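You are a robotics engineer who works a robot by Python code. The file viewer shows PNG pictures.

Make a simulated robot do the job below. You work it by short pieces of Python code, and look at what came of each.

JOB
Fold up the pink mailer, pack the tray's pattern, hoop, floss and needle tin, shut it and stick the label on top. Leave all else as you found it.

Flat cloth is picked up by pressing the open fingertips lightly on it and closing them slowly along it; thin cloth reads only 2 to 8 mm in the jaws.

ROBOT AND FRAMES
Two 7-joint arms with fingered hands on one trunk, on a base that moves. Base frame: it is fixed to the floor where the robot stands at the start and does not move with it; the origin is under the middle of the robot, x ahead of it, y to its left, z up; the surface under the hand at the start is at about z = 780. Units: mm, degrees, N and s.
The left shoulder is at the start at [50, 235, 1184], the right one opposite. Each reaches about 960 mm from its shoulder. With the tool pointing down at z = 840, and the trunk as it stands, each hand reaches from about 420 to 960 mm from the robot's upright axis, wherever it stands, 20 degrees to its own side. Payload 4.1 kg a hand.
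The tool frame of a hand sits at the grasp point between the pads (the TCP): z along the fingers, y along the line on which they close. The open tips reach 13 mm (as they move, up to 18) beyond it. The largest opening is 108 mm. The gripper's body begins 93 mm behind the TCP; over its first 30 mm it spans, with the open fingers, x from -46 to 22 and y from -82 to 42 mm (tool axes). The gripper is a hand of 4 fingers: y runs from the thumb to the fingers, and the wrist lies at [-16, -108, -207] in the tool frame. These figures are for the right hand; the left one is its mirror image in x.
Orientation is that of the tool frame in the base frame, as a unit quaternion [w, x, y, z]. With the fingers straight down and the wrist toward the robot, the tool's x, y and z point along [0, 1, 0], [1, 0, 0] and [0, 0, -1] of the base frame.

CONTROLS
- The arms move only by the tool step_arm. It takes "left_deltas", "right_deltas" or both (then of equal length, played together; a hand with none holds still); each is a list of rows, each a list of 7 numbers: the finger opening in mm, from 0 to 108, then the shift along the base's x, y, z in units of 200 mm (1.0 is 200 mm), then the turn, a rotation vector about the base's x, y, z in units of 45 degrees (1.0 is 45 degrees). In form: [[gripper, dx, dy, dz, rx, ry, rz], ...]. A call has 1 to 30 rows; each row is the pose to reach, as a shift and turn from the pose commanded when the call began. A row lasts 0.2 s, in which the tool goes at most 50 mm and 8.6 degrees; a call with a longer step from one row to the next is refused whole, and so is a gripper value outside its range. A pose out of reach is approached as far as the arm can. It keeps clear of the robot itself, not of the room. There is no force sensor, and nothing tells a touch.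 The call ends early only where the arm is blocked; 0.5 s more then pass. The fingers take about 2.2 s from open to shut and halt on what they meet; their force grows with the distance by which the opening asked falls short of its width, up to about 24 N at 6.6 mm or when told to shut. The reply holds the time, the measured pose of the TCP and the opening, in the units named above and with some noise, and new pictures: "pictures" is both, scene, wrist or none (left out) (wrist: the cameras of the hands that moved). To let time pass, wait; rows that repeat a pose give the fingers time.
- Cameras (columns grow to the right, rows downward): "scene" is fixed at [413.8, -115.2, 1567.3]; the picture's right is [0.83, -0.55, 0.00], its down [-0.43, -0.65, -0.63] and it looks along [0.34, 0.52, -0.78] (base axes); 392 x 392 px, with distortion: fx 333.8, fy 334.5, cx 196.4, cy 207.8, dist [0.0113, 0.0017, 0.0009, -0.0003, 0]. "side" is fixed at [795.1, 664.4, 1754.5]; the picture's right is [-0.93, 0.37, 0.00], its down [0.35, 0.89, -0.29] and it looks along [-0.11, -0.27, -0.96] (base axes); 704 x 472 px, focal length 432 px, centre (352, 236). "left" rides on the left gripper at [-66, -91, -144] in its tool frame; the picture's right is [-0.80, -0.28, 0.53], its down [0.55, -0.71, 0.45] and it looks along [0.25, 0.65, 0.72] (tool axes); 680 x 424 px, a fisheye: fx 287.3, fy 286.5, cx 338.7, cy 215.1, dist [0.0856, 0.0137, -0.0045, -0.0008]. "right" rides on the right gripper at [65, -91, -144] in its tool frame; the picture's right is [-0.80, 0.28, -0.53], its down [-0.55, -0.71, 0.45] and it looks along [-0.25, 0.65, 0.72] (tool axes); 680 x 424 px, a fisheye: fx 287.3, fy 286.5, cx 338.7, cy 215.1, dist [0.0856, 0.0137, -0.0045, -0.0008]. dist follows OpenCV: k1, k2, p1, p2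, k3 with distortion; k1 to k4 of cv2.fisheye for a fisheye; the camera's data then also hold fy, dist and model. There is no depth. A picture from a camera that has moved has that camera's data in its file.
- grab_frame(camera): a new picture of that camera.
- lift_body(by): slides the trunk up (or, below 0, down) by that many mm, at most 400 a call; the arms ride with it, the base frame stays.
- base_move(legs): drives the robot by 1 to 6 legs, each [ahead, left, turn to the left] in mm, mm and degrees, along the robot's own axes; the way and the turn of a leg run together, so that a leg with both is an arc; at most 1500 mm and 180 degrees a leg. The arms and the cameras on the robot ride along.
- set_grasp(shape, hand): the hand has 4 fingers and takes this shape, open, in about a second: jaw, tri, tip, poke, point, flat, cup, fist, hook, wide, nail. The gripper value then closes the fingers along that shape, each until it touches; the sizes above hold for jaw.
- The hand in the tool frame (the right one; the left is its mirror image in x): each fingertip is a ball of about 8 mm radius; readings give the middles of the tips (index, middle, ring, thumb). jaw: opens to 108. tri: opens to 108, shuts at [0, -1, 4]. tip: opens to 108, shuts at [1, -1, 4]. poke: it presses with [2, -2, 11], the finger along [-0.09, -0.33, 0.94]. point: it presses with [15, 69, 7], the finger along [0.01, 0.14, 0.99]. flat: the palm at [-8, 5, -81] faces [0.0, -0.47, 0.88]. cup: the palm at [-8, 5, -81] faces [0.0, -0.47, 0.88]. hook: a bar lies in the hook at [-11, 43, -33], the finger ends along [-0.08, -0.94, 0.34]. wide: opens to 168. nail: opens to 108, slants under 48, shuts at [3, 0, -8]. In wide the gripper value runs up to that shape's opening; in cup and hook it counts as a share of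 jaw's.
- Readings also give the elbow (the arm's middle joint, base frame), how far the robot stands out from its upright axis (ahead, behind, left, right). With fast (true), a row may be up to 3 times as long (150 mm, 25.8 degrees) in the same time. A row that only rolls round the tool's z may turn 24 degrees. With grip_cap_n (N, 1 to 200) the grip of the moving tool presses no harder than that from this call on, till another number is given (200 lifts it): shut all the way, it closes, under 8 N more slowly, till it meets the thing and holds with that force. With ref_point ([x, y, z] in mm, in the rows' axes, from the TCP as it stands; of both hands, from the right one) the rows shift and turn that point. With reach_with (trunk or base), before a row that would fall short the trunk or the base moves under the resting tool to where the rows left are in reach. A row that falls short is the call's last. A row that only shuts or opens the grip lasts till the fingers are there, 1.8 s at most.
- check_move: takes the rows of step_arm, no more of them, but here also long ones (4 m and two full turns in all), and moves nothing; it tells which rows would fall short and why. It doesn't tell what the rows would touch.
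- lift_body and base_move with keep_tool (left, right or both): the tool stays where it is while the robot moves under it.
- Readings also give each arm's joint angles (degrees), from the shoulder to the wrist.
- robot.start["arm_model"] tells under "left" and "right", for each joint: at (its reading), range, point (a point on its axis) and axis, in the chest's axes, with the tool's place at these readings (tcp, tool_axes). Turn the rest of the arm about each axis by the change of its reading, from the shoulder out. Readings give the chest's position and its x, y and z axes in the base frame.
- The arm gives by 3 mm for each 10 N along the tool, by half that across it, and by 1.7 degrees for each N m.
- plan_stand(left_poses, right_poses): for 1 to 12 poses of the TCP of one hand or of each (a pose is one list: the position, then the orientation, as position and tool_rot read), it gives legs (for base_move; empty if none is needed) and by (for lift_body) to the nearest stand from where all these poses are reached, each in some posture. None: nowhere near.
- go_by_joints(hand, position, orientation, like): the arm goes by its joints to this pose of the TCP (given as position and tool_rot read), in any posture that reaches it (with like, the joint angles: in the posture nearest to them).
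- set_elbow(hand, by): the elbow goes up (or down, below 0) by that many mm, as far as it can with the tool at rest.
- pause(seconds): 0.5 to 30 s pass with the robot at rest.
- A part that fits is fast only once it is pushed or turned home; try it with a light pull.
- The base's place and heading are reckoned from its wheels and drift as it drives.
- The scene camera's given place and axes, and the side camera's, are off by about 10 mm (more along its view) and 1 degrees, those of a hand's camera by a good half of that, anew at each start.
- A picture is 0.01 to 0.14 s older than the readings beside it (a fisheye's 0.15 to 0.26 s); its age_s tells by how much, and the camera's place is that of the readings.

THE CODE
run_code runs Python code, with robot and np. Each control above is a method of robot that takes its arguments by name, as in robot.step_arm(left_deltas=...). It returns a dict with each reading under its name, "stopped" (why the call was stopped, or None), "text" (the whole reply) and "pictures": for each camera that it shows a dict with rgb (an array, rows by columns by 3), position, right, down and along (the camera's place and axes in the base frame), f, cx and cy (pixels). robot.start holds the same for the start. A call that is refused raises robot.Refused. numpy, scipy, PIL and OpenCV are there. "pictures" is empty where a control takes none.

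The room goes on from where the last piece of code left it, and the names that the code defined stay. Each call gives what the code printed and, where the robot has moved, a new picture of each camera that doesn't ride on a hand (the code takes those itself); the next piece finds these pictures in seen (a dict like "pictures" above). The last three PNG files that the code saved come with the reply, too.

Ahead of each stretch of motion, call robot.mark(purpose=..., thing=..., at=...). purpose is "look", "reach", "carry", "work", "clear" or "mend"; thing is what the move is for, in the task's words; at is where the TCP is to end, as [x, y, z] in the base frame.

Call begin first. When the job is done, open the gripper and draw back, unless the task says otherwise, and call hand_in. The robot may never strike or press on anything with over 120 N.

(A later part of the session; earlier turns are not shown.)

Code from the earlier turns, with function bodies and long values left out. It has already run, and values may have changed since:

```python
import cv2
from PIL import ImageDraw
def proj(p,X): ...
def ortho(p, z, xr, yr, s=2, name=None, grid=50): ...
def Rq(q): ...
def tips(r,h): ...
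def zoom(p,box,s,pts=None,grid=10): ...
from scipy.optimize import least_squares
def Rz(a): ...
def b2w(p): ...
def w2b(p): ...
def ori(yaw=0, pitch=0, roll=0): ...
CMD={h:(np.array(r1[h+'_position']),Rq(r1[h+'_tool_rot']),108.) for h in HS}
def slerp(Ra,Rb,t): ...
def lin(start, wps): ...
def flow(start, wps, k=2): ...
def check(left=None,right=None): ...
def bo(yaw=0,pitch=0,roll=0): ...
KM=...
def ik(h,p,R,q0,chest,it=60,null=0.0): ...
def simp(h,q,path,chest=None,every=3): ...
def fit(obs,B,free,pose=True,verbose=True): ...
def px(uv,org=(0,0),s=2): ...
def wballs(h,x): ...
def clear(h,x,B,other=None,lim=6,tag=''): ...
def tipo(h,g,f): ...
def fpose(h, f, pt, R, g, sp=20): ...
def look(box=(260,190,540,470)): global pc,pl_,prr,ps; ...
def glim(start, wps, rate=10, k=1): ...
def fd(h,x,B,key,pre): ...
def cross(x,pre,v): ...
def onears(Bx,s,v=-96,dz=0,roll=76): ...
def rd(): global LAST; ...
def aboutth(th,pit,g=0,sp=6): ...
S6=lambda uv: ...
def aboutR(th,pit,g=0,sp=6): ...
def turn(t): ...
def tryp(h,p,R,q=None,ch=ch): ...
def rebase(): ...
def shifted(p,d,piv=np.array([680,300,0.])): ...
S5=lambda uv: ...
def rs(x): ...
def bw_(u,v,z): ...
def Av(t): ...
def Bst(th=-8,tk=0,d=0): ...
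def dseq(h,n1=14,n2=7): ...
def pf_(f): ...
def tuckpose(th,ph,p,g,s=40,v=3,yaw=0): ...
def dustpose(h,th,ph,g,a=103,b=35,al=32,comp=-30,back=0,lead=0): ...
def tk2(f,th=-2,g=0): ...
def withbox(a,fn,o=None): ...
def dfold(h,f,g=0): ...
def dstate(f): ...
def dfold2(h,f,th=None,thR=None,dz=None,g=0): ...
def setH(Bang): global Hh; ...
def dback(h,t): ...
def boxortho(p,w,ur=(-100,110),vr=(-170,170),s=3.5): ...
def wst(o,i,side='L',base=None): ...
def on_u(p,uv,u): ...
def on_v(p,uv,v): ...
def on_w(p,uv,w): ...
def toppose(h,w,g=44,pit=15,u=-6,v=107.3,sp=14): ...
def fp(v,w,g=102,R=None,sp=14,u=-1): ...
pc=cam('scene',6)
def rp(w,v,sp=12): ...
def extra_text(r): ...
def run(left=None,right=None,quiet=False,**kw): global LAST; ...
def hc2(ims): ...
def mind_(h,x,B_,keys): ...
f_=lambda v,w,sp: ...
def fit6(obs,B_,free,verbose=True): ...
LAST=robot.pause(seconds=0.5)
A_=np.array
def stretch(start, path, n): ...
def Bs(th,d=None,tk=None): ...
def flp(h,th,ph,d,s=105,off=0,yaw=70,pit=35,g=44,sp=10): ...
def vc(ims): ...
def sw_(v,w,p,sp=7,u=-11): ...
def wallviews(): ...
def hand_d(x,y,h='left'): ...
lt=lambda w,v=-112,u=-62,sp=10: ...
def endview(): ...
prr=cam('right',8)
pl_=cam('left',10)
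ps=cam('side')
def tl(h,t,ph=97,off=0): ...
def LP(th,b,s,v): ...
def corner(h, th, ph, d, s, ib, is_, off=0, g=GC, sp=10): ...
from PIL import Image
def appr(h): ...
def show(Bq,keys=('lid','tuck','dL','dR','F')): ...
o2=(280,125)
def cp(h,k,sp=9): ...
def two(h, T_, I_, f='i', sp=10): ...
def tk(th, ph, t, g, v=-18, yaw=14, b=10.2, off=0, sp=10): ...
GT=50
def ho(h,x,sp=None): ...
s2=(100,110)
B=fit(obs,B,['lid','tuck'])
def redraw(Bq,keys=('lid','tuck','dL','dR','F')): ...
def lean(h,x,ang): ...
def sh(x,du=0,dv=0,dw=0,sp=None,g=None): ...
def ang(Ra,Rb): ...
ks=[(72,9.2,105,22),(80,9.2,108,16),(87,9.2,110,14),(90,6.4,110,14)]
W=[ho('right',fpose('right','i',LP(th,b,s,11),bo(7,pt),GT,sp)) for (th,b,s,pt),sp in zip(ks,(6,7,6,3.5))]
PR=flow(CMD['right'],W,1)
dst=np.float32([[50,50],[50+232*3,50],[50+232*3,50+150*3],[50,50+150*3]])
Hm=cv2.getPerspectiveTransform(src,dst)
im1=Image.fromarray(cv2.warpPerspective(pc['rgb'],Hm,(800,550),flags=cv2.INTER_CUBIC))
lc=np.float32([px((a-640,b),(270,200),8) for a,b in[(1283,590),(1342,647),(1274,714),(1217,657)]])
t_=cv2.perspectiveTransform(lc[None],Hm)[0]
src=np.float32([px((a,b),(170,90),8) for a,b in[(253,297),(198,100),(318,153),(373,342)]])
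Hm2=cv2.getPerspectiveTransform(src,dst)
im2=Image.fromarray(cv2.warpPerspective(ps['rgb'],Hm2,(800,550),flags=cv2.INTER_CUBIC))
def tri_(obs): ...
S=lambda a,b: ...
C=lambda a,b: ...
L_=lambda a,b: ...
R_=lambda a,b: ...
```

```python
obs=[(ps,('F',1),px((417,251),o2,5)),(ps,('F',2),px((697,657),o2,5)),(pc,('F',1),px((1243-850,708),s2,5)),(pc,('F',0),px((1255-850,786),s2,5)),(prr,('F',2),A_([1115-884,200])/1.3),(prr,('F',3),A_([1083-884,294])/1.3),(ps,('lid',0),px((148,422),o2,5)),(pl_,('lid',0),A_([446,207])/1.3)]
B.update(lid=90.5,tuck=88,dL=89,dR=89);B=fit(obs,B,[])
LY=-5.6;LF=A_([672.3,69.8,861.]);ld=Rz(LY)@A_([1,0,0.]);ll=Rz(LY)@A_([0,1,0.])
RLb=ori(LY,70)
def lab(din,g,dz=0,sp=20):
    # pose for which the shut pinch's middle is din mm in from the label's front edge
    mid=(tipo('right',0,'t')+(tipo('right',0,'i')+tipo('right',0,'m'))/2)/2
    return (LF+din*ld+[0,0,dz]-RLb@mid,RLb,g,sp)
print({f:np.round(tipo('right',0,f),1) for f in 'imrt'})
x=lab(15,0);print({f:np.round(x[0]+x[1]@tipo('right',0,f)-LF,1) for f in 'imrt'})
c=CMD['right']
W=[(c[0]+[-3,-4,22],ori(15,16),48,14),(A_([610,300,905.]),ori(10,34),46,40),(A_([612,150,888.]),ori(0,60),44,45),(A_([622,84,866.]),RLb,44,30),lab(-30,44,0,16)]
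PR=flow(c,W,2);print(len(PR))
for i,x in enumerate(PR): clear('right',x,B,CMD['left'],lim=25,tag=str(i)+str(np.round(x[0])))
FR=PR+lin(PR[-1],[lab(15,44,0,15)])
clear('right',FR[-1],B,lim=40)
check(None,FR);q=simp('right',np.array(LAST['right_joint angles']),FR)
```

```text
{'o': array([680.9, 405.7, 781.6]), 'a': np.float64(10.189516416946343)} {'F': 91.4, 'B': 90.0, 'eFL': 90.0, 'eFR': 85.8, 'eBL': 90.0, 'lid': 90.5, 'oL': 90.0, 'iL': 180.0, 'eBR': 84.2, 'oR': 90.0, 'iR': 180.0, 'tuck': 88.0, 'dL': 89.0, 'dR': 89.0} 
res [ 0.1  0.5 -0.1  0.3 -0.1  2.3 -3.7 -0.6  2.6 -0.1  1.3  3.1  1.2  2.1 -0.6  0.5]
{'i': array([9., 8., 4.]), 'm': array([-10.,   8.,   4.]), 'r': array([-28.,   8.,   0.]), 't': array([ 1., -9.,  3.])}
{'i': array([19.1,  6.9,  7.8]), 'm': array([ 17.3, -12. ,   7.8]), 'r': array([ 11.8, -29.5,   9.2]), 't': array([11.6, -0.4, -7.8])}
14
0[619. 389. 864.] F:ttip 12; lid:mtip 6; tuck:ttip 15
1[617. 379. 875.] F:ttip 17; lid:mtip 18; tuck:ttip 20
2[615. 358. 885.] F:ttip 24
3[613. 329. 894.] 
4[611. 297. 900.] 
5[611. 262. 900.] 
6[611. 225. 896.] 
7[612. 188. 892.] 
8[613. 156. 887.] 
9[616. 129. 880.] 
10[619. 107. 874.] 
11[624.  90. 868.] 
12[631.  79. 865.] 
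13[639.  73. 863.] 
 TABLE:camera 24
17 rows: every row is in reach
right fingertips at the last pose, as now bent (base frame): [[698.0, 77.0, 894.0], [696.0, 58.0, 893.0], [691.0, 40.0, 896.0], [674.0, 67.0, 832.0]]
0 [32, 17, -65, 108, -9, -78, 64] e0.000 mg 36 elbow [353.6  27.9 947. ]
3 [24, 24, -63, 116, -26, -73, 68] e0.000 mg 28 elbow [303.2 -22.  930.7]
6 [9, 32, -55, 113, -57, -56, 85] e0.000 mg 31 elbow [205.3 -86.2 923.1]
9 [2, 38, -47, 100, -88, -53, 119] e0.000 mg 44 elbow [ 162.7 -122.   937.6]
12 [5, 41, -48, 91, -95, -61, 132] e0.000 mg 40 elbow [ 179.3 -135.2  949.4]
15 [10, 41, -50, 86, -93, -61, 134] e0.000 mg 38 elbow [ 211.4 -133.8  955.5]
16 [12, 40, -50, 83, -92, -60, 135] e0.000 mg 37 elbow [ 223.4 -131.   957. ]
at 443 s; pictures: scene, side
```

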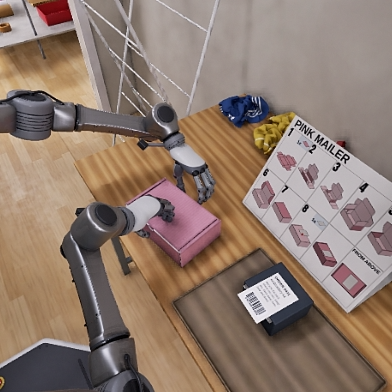

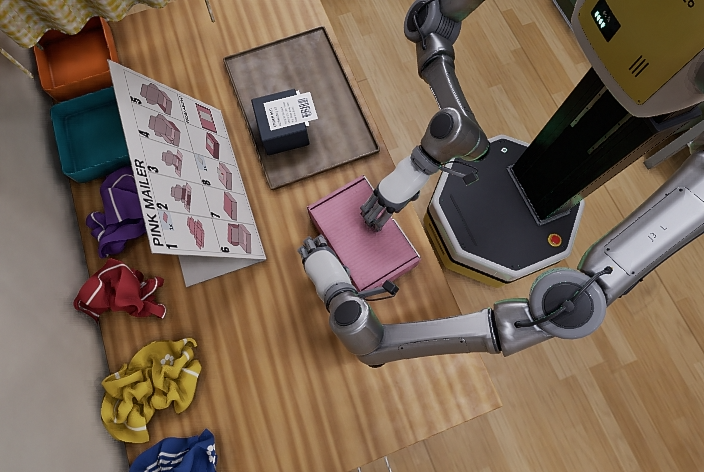

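```python
chest=np.array(LAST['chest position'])
q=np.array(LAST['right_joint angles'])
for i,x in enumerate(FR):
    q,e,pts=ik('right',x[0],x[1],q,chest,12,0.15)
    if i in(4,8,12,16): print(i,np.round(pts[3:]).tolist())
Q,r,nm=wballs('right',FR[-1])
for a_,b_,c_ in zip(Q,r,nm):
    if a_[2]-b_<830: print(c_,np.round(a_),b_)
print(KM['right']['rng'],LAST['stands out'])
ortho(ps,795,(520,860),(-180,260),2.5,'a.png')
```

```text
4 [[273.0, -47.0, 926.0], [321.0, 52.0, 916.0], [412.0, 245.0, 1011.0], [463.0, 254.0, 993.0]]
8 [[165.0, -111.0, 931.0], [240.0, -48.0, 882.0], [380.0, 140.0, 897.0], [434.0, 140.0, 904.0]]
12 [[179.0, -135.0, 949.0], [255.0, -93.0, 881.0], [399.0, 85.0, 834.0], [451.0, 80.0, 850.0]]
16 [[223.0, -131.0, 957.0], [302.0, -95.0, 888.0], [452.0, 75.0, 833.0], [504.0, 70.0, 849.0]]
t1 [617.  77. 836.] 11.0
t1 [628.  75. 834.] 10.504999999999999
t1 [640.  73. 831.] 9.995
t2 [651.  71. 829.] 9.5
t2 [660.  69. 830.] 9.004999999999999
t2 [668.  68. 832.] 8.495000000000001
ttip [676.  66. 833.] 8.0
flange [513.  69. 850.] 37.0
wrist [452.  75. 832.] 58.0
camera [513. 153. 822.] 24.0
bracket [511. 126. 837.] 9.0
[[ -66.  170.]
 [ -23.  147.]
 [-147.  147.]
 [   2.  144.]
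 [-164.  164.]
 [-115.  115.]
 [-172.  172.]] [784.0, 289.0, 424.0, 367.0]
at 443 s; pictures: a.png
```

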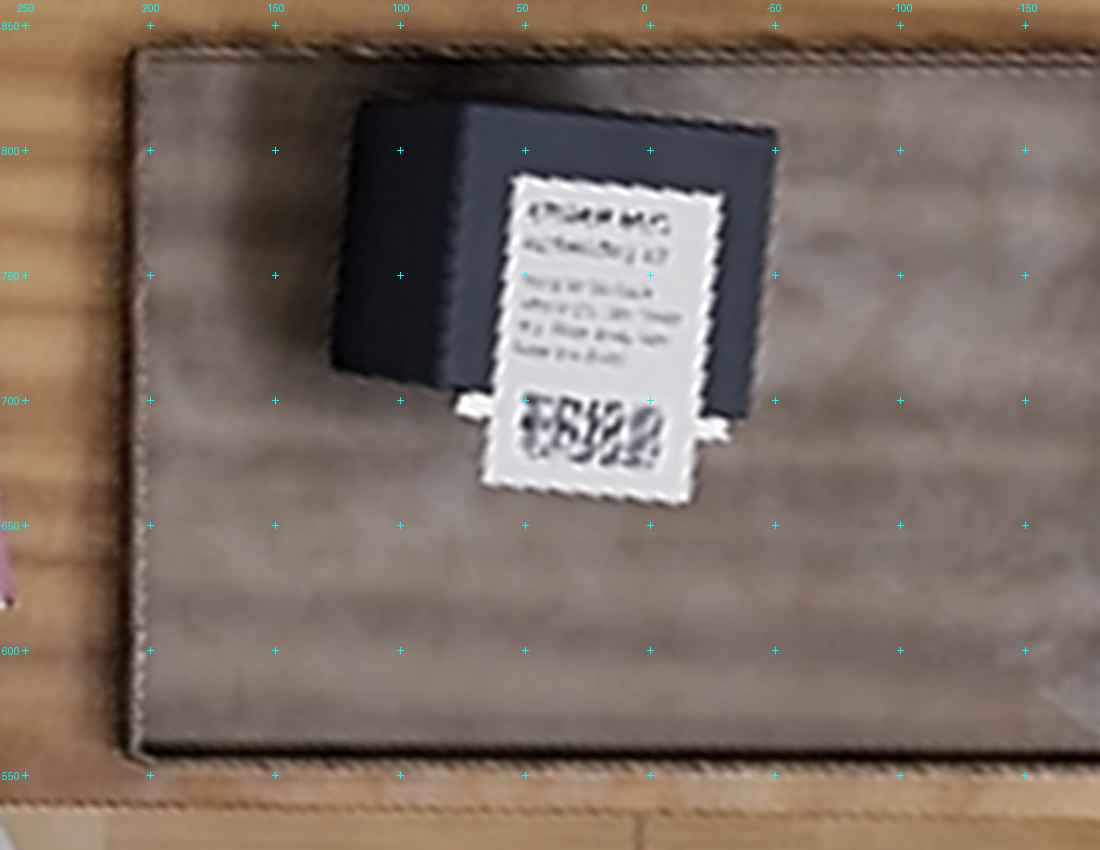

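```python
robot.mark(purpose="reach",thing="label",at=np.round(lab(15,0)[0]).tolist())
run(None,PR)
show(B)
T_=list(tips(LAST,'right'))
hc2([zoom(ps,(230,0,480,230),4,T_),zoom(prr,(200,80,480,330),3.6,T_)]).save('c.png')
```

```text
left pos [767.  432.8 840.2] box [89.5 11.4 58.6] err [-0.6 -1.1  2.1] rot [ 0.1 -0.2 -0.1] gap 60.0 q [57, 31, -69, 38, -43, 59, 98]
right pos [638.6  73.  863.5] box [-100.5 -320.    81.9] err [-0.7  0.2  0.8] rot [-0.2  0.1  0. ] gap 44.0 q [10, 44, -55, 90, -90, -67, 132]
[[85.0, -27.0, 66.0], [104.0, -25.0, 61.0], [121.0, -24.0, 62.0], [87.0, 47.0, 47.0]] [[-85.0, -316.0, 108.0], [-90.0, -334.0, 108.0], [-99.0, -350.0, 111.0], [-109.0, -321.0, 52.0]]
at 447 s; pictures: scene, side, a.png, b.png
```

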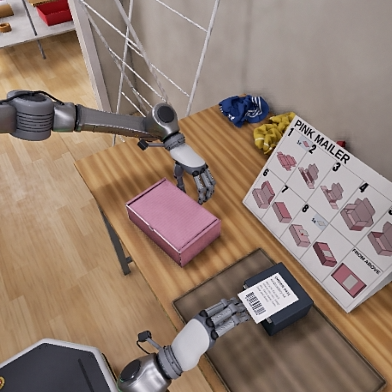

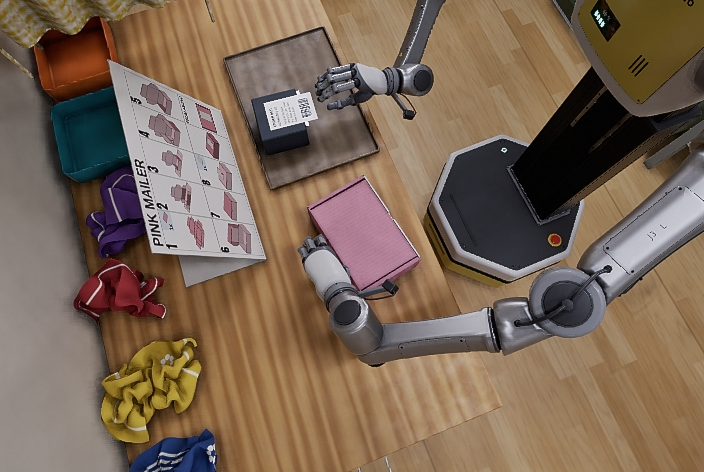

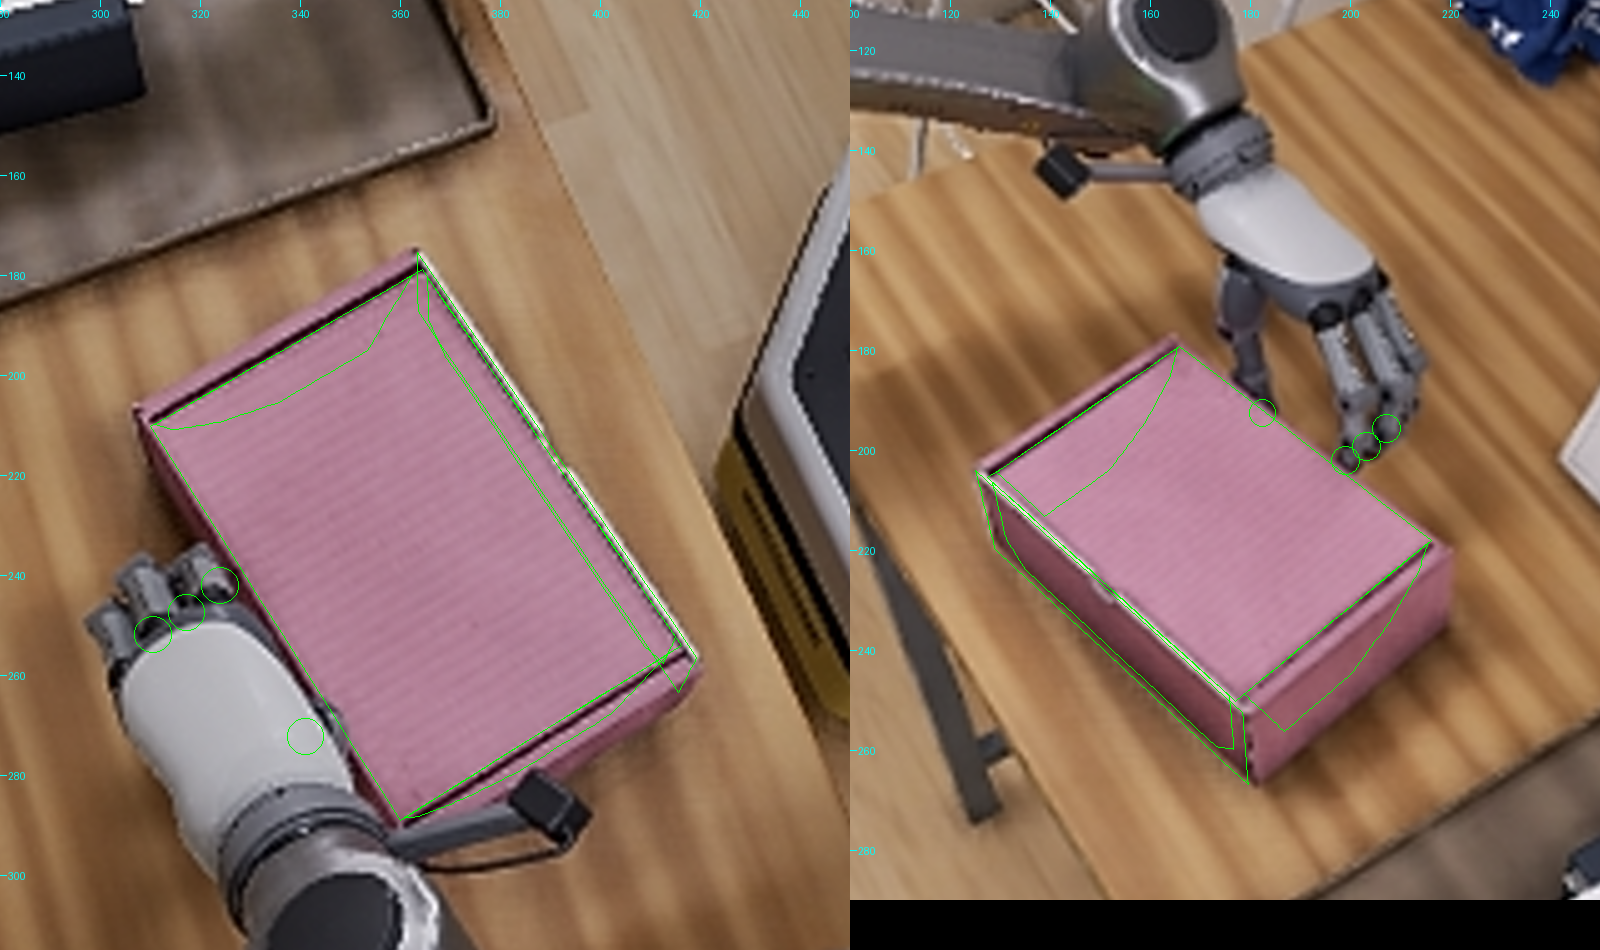

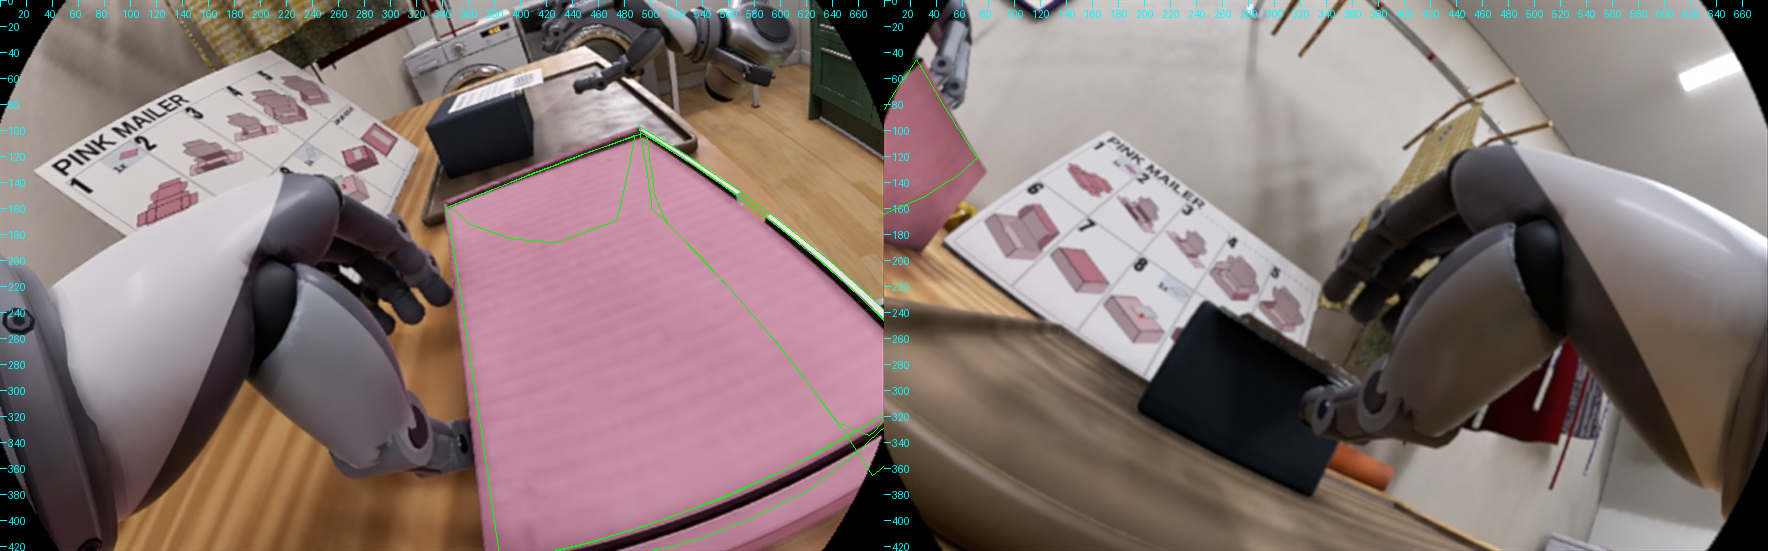

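```python
LC=A_([[675.5,108,861],[669,31.6,861],[783,20,861],[790.7,97,861.]])
def lines(p,box,s,polys,pts=None):
    im=zoom(p,box,s,pts,grid=20);d=ImageDraw.Draw(im)
    for P_ in polys:
        Q=np.concatenate([np.linspace(a,b,10) for a,b in zip(P_,np.roll(P_,-1,0))]);d.line([tuple(x) for x in (proj(p,Q)-box[:2])*s],fill=(0,255,0))
    return im
g_=dict(prr);g_['rgb']=(255*(prr['rgb']/255.)**0.55).astype(np.uint8)
hc2([lines(g_,(230,210,380,340),6,[LC]),zoom(g_,(230,210,380,340),6)]).save('a.png')
hc2([lines(pl_,(420,0,640,140),4,[LC,A_([[538,-200,781.5],[538,300,781.5]]),A_([[538,-200,751.5],[538,300,751.5]])]),lines(ps,(290,20,460,160),4,[LC,A_([[538,-200,781.5],[538,300,781.5]])],T_)]).save('b.png')
```

```text
at 447 s; pictures: a.png, b.png
```

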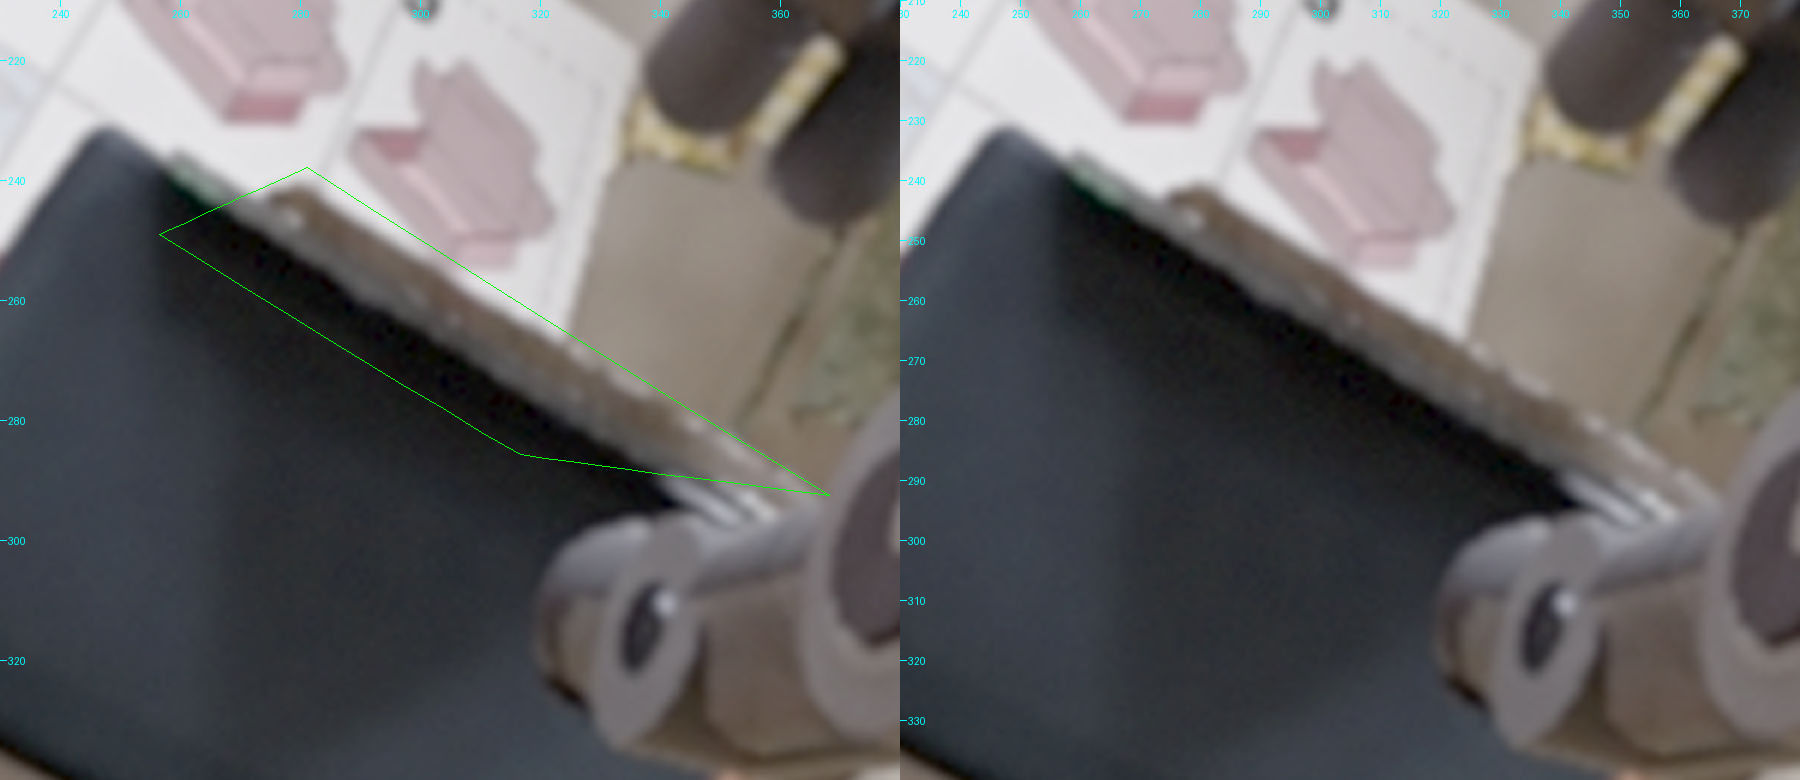

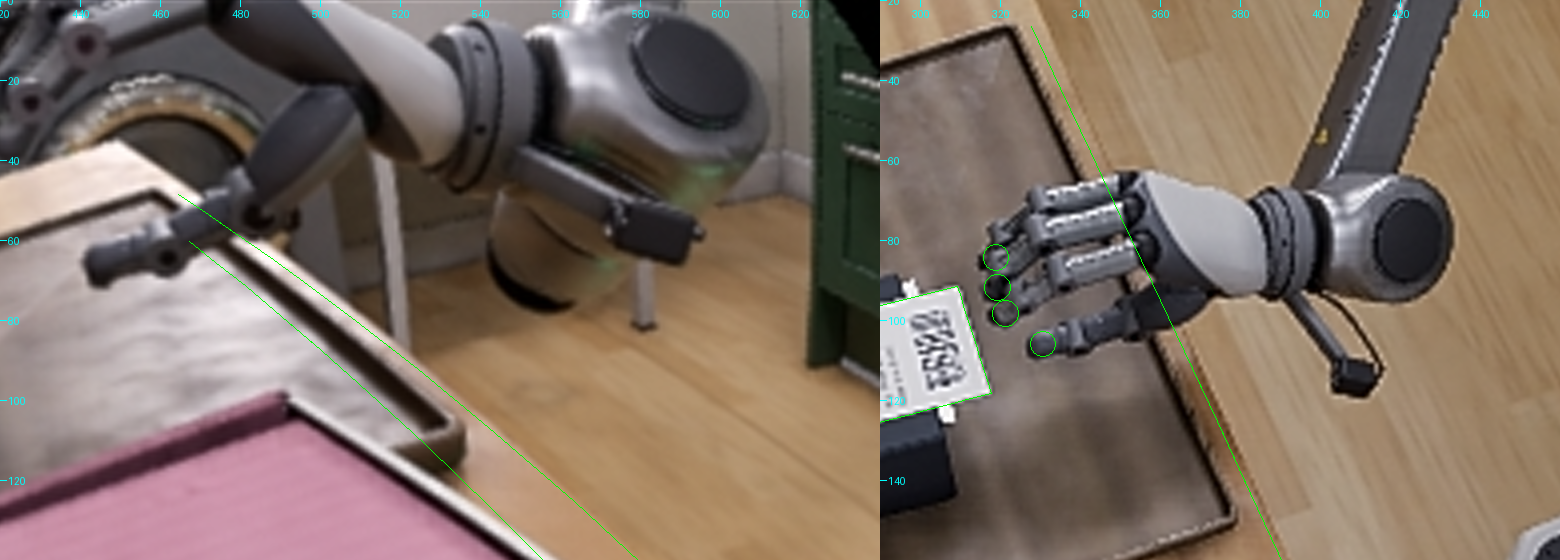

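```python
LF[2]=860.0
def ho2(x,o=(0.7,-0.2,-0.6)): return (x[0]+A_(o),)+tuple(x[1:])
PR=glim(CMD['right'],[ho2(lab(0,28,0,16)),ho2(lab(14.5,18,0,8))],10,1)
PR+=[(PR[-1][0],PR[-1][1],0)]
print(len(PR))
run(None,PR,grip_cap_n=8)
look();T_=list(tips(LAST,'right'));print(np.round(A_(T_)-LF,1))
g_=dict(prr);g_['rgb']=(255*(prr['rgb']/255.)**0.6).astype(np.uint8)
hc2([lines(g_,(200,170,420,370),4,[LC-[0,0,1]]),lines(pl_,(330,0,530,130),4.5,[LC-[0,0,1]])]).save('a.png')
hc2([lines(ps,(240,50,380,170),6,[LC],T_),lines(pc,(200,240,330,360),6,[LC],T_)]).save('b.png')
```

```text
5
left pos [767.  432.8 840.2] box [89.5 11.4 58.6] err [-0.6 -1.1  2.1] rot [-0.  -0.2 -0.1] gap 60.0 q [57, 31, -69, 38, -43, 59, 98]
right pos [682.7  69.5 864.4] box [ -57.7 -331.2   82.8] err [-1.6  1.3  3.3] rot [-0.2 -0.1  0.1] gap 0.0 q [15, 42, -55, 84, -89, -64, 135]
[[ 16.7   8.2   9. ]
 [ 15.5 -10.9   8.5]
 [ 10.5 -27.6   8.6]
 [  9.9   0.5  -4.8]]
at 450 s; pictures: scene, side, a.png, b.png
```

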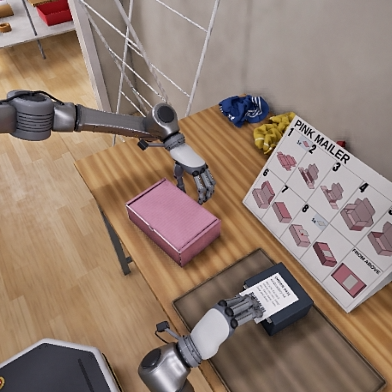

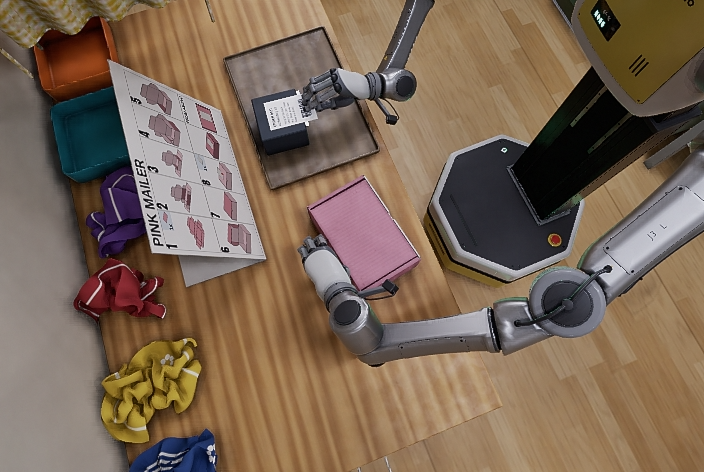

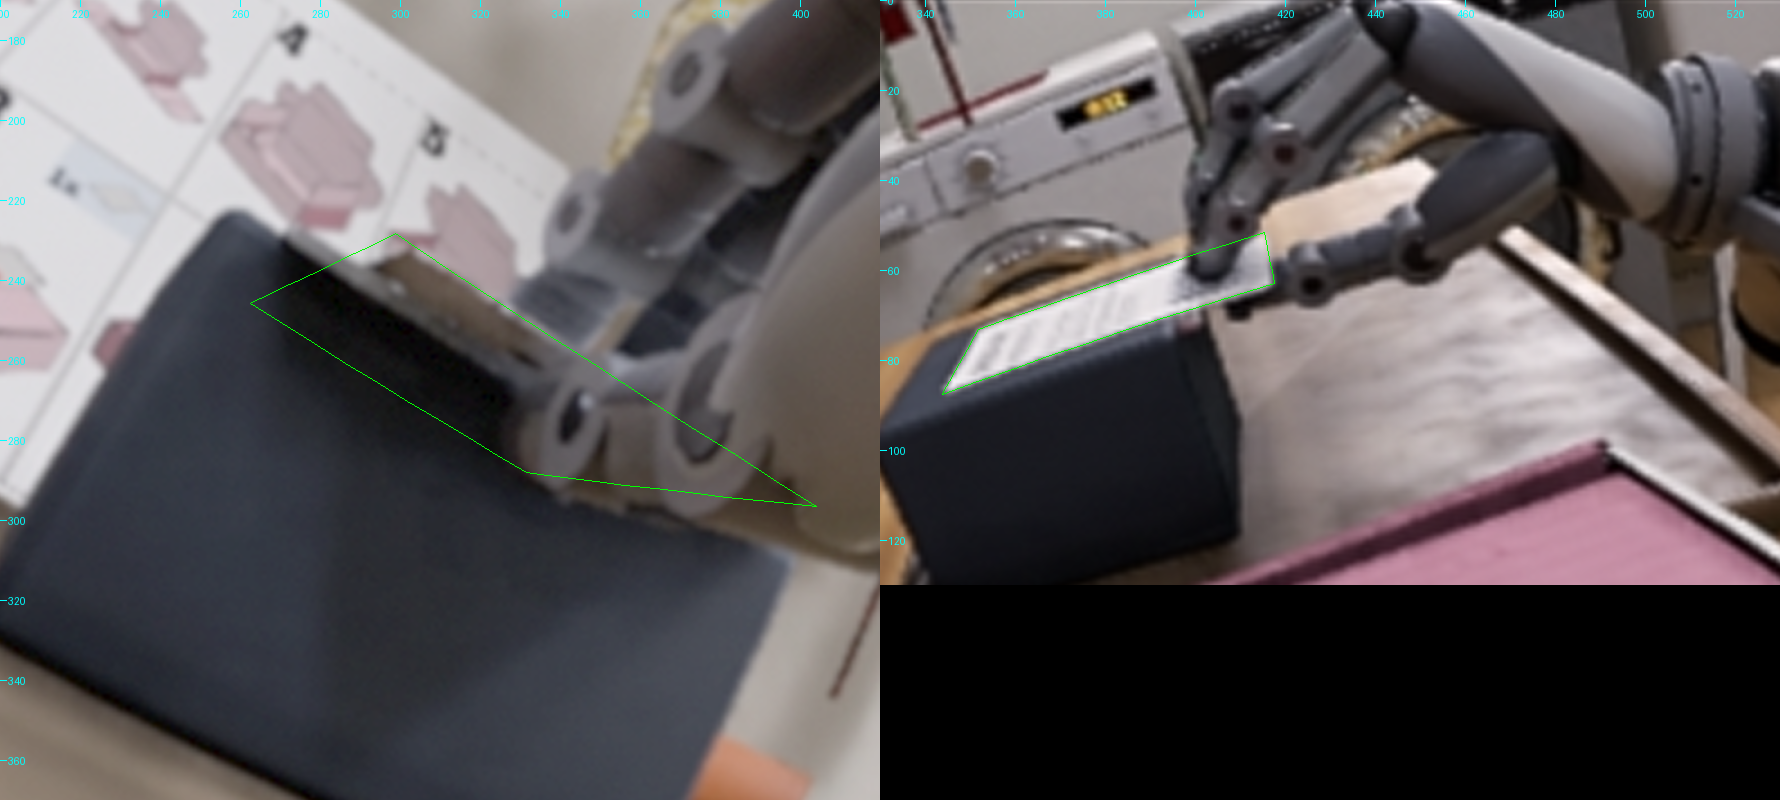

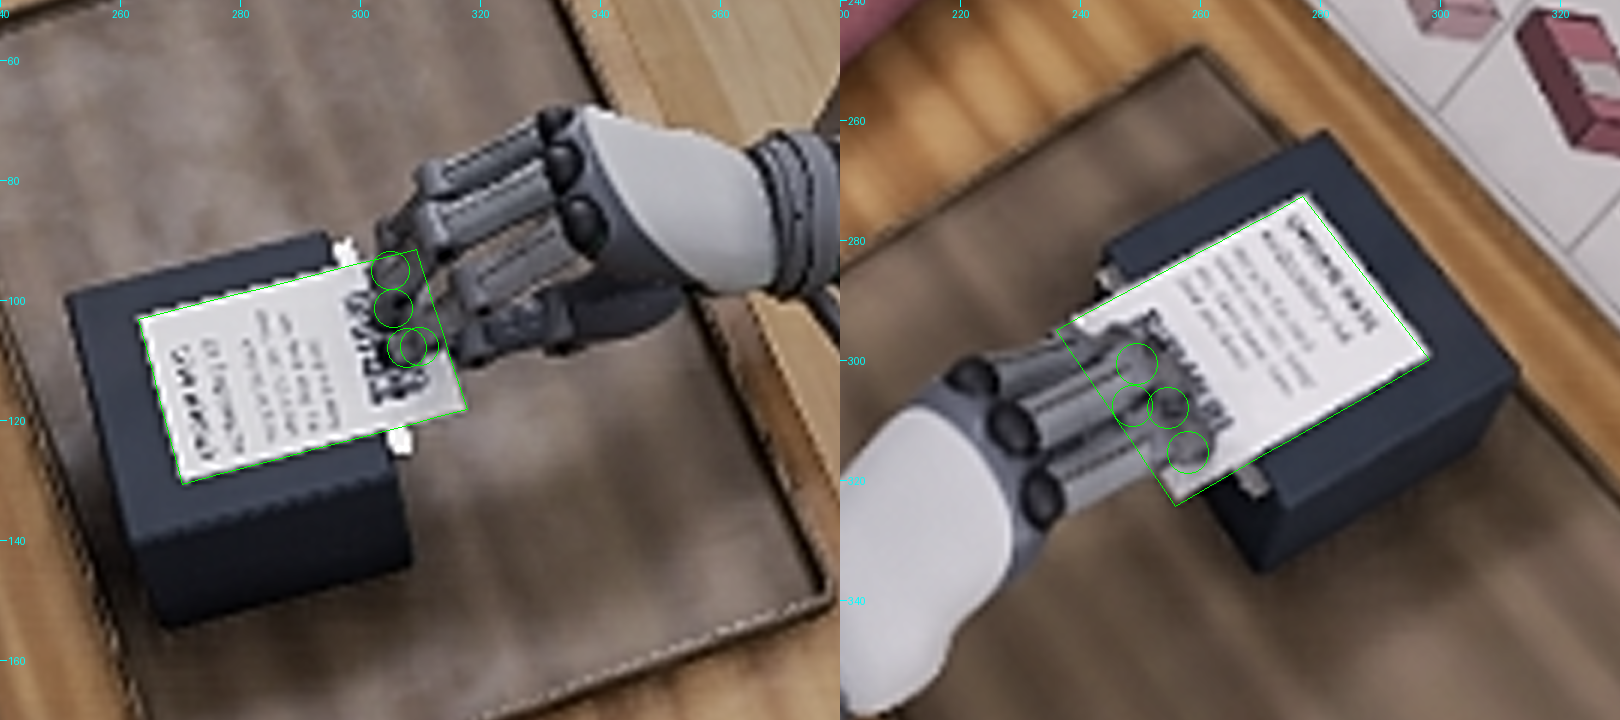

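```python
c=CMD['right']
PR=flow(c,[(c[0]-7*ld+[0,0,12],c[1],0,4),(c[0]-28*ld+[0,0,52],c[1],0,9)],1);print(len(PR))
robot.mark(purpose="work",thing="label",at=np.round(PR[-1][0]).tolist())
run(None,PR)
look();T_=list(tips(LAST,'right'));print(np.round(A_(T_)-LF,1))
g_=dict(prr);g_['rgb']=(255*(prr['rgb']/255.)**0.6).astype(np.uint8)
hc2([lines(g_,(170,170,420,400),3.6,[LC-[0,0,1]]),lines(pl_,(320,0,520,140),4.5,[LC-[0,0,1]])]).save('a.png')
hc2([lines(ps,(240,50,380,170),6,[LC],T_),lines(pc,(200,240,330,360),6,[LC],T_)]).save('b.png')
```

```text
10
left pos [767.  432.8 840.2] box [89.5 11.4 58.6] err [-0.6 -1.1  2.1] rot [-0.  -0.2 -0.1] gap 60.0 q [57, 31, -69, 38, -43, 59, 98]
right pos [655.2  71.1 913.6] box [ -84.5 -324.8  132. ] err [-1.2  0.1  0.5] rot [-0.1  0.1  0.2] gap 0.0 q [11, 46, -53, 97, -85, -64, 126]
[[-10.3  10.2  56. ]
 [-11.9  -8.   56.6]
 [-21.  -26.4  55.6]
 [-16.3   2.7  44.6]]
at 452 s; pictures: scene, side, a.png, b.png
```

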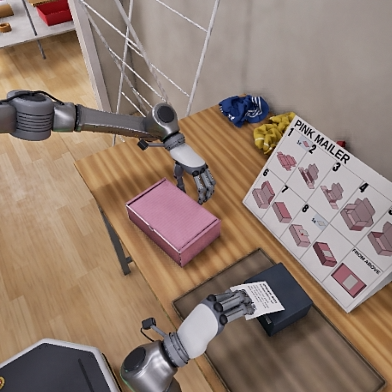

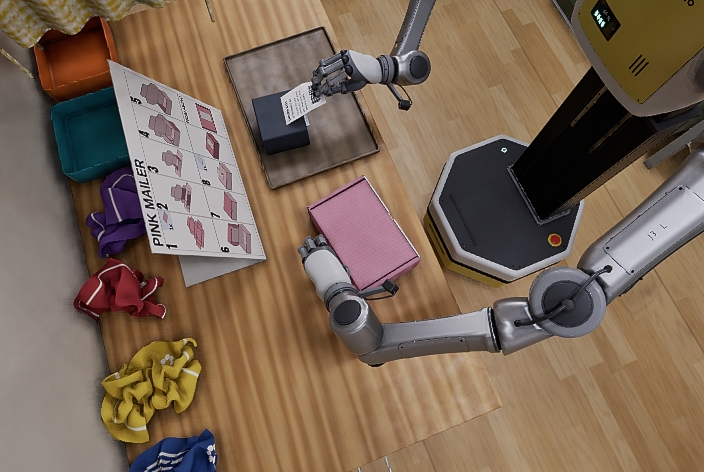

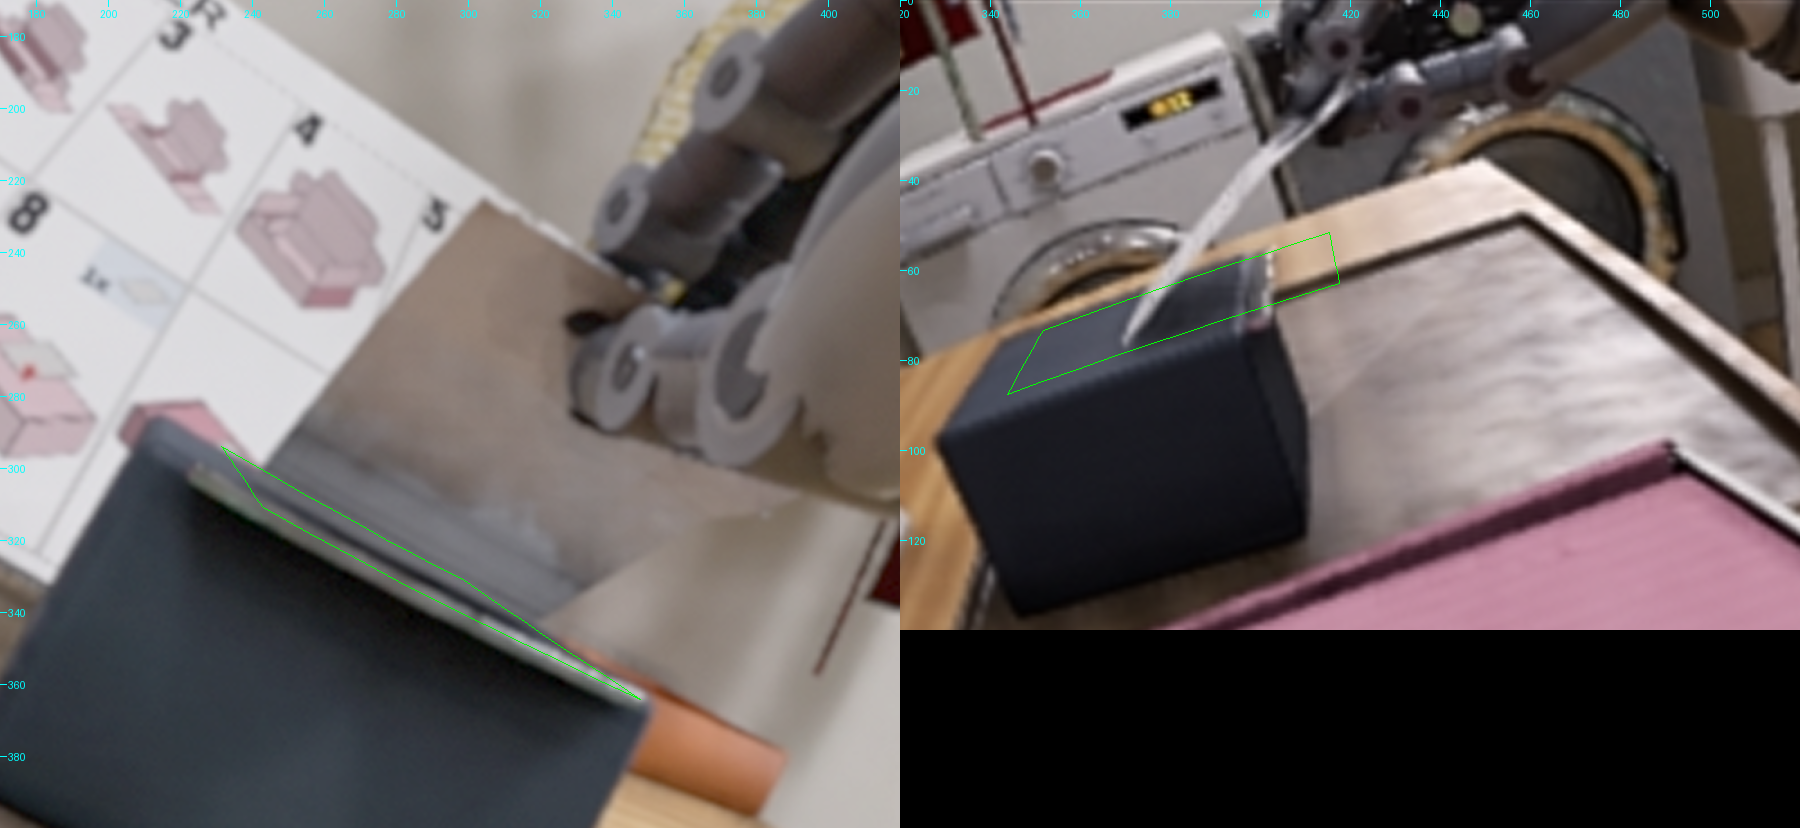

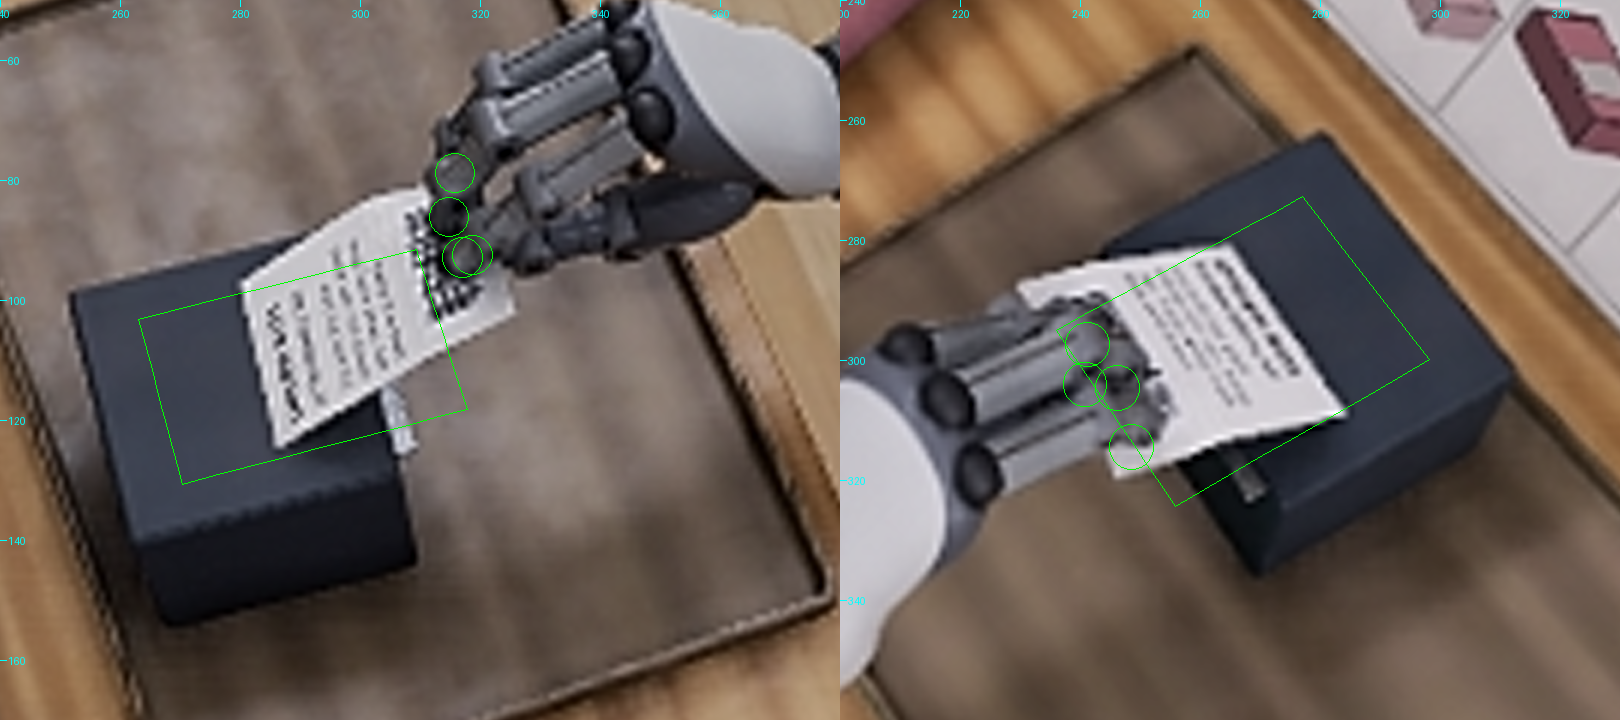

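```python
S=lambda a,b:(ps,px((a,b),(240,50),6));C=lambda a,b:(pc,px((a-840,b),(200,240),6));L_=lambda a,b:(pl_,px((a-900,b),(320,0),4.5));R_=lambda a,b:(prr,px((a,b),(170,170),3.6))
LB={}
for nm_,o in dict(FL=[S(516,311),C(1015,283),R_(484,198)],FR=[C(1116,481),R_(800,498)],BL=[S(275,450),C(1235,244),L_(1124,348)],BR=[S(240,286),C(1351,416),L_(1140,298)]).items():
    X,r_=tri_(o);LB[nm_]=X;print(nm_,np.round(X,1),np.round(r_,1),'tool',np.round((X-LAST['right_position'])@Rq(LAST['right_tool_rot']),1))
d1=LB['BL']-LB['BR'];print('far edge yaw',np.degrees(np.arctan2(-d1[0],d1[1])),np.linalg.norm(d1))
d2=(LB['BL']+LB['BR']-LB['FL']-LB['FR'])/2;print('chord',np.linalg.norm(d2),np.degrees(np.arctan2(d2[1],d2[0])),np.degrees(np.arctan2(d2[2],np.hypot(*d2[:2]))))
```

```text
FL [653.  110.5 917.8] [-1.4  0.4 -0.5  2.2 -0.6 -1.9] tool [39.  2. -7.]
FR [643.5  40.  902.4] [-0.   0.8 -0.6 -0.6] tool [-32.  -13.6  -4.3]
BL [751.5  96.4 861.5] [ 0.3 -0.5 -2.5  2.  -3.5  0.2] tool [ 34.4 -16.8 105.6]
BR [742.7  20.7 859.6] [-2.1  1.6 -1.1  1.3  0.4 -1.6] tool [-41.8 -19.3 104.8]
far edge yaw -6.631794742261309 76.2171754409792
chord 111.79965519374989 -9.612979955571275 -26.30042215168537
at 452 s; pictures: none, as the robot has not moved
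```

```python
FE=A_([-3.7,-19,105.])
RP=bo(1,70)
def over_lid(u,v,w,R=None,sp=20,g=0):
    R=RP if R is None else R
    return (b2w(A_([u,v,w],float))-R@FE,R,g,sp)
c=CMD['right'];XH=over_lid(56,-19,73.4+22,sp=20)
W=[(c[0]+[-4,14,22],c[1],0,14),(A_([648,220,948.]),slerp(c[1],RP,0.5),0,36),(XH[0]+[0,-45,10],RP,0,36),XH]
PR=flow(c,W,2);print(len(PR),XH[0])
cl=CMD['left'];gl=cl[2]
XP=fpose('left','t',A_([48,-19,82.]),cl[1],gl)
PL=flow(cl,[sh(cl,5,-3,20,12),fpose('left','t',A_([90,14,112.]),cl[1],gl,14)],1)
PL=[cl[:3]]*(len(PR)-len(PL)-1)+PL+[PL[-1]]
for i,x in enumerate(PR):
    clear('right',x,B,PL[i],lim=25,tag=str(i)+str(np.round(x[0])));clear('left',PL[i],B,lim=2)
check(PL,PR);q=simp('right',np.array(LAST['right_joint angles']),PR)
clear('left',XP,B,over_lid(58,-19,45),lim=30)
```

```text
13 [648.3 382.7 930.8]
0[654.  80. 924.] 
 
1[653.  95. 932.] 
 
2[651. 120. 938.] 
 
3[650. 152. 942.] 
 
4[649. 186. 944.] 
 
5[648. 218. 946.] 
 
6[648. 249. 946.] 
 
7[648. 279. 944.] 
 
8[648. 307. 942.] 
 
9[648. 332. 940.] 
 
10[648. 352. 937.] 
 
11[648. 368. 934.] 
 
12[648. 383. 931.] 
 
13 rows: every row is in reach
left fingertips at the last pose, as now bent (base frame): [[778.0, 360.0, 916.0], [796.0, 365.0, 912.0], [813.0, 369.0, 912.0], [767.0, 434.0, 897.0]]
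right fingertips at the last pose, as now bent (base frame): [[651.0, 393.0, 935.0], [654.0, 375.0, 936.0], [652.0, 356.0, 935.0], [647.0, 384.0, 924.0]]
0 [11, 45, -52, 98, -85, -63, 123] e0.000 mg 46 elbow [ 212.8 -157.9  974.7]
3 [12, 39, -52, 101, -85, -60, 116] e0.000 mg 43 elbow [ 222.3 -123.1  949.7]
6 [15, 30, -55, 99, -87, -56, 111] e0.000 mg 45 elbow [246.4 -70.2 926. ]
9 [19, 23, -59, 94, -88, -54, 112] e0.000 mg 46 elbow [273.4 -24.1 917.1]
12 [21, 17, -62, 88, -89, -56, 111] e0.000 mg 40 elbow [286.1  20.  910.3]
 B:rtip 18; lid:ttip 1; eBR:mtip 27; dR:mtip 20; oR:mtip 25; iR:mtip 21
at 452 s; pictures: scene, side
```

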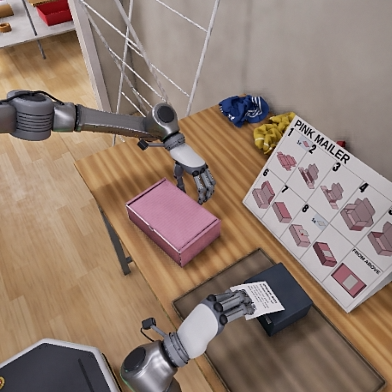

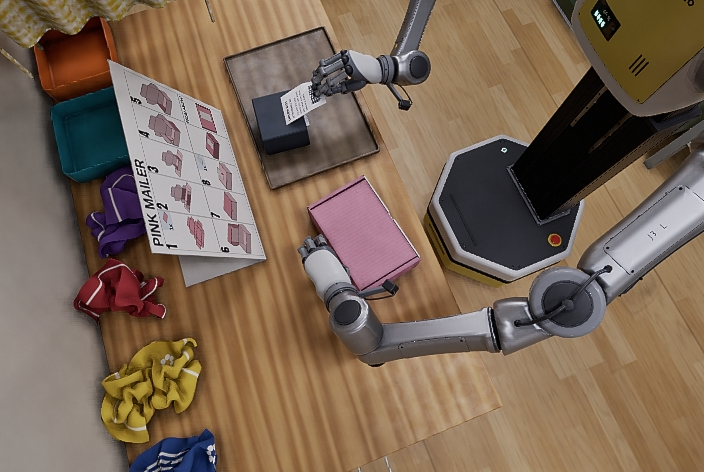

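```python
robot.mark(purpose="carry",thing="label",at=np.round(over_lid(58,-19,73.4)[0]).tolist())
run(PL,PR)
look()
TG=b2w(A_([[-56,19,73.4],[-56,-57,73.4],[58,-57,73.4],[58,19,73.4]]))
def labshow():
    T_=list(tips(LAST,'right'))+list(tips(LAST,'left'))
    hc2([lines(ps,(290,160,430,300),6,[TG],T_),lines(pc,(110,150,240,280),6.4,[TG],T_)]).save('a.png')
    g_=dict(prr);g_['rgb']=(255*(prr['rgb']/255.)**0.7).astype(np.uint8)
    hc2([lines(pl_,(330,40,640,330),3,[TG]),lines(g_,(150,140,440,424),3,[TG])]).save('b.png')
    print(np.round(w2b(tips(LAST,'left')),1).tolist(),np.round(w2b(tips(LAST,'right')),1).tolist())
labshow()
```

```text
left pos [774.7 398.7 908.3] box [ 91.  -23.5 126.7] err [-0.7 -1.3  1.8] rot [-0.  -0.2 -0.1] gap 60.3 q [62, 34, -69, 46, -45, 57, 108]
right pos [645.4 384.5 932. ] box [-38.7 -14.6 150.4] err [-2.9  1.8  1.2] rot [-0.1 -0.4 -0.2] gap 0.0 q [23, 18, -65, 88, -87, -60, 110]
[[86.7, -61.4, 133.7], [105.1, -59.9, 129.3], [122.9, -58.8, 130.1], [88.7, 12.3, 114.8]] [[-33.2, -5.8, 152.2], [-33.6, -25.2, 152.2], [-39.5, -42.5, 152.4], [-38.0, -13.1, 141.4]]
at 455 s; pictures: scene, side, a.png, b.png
```

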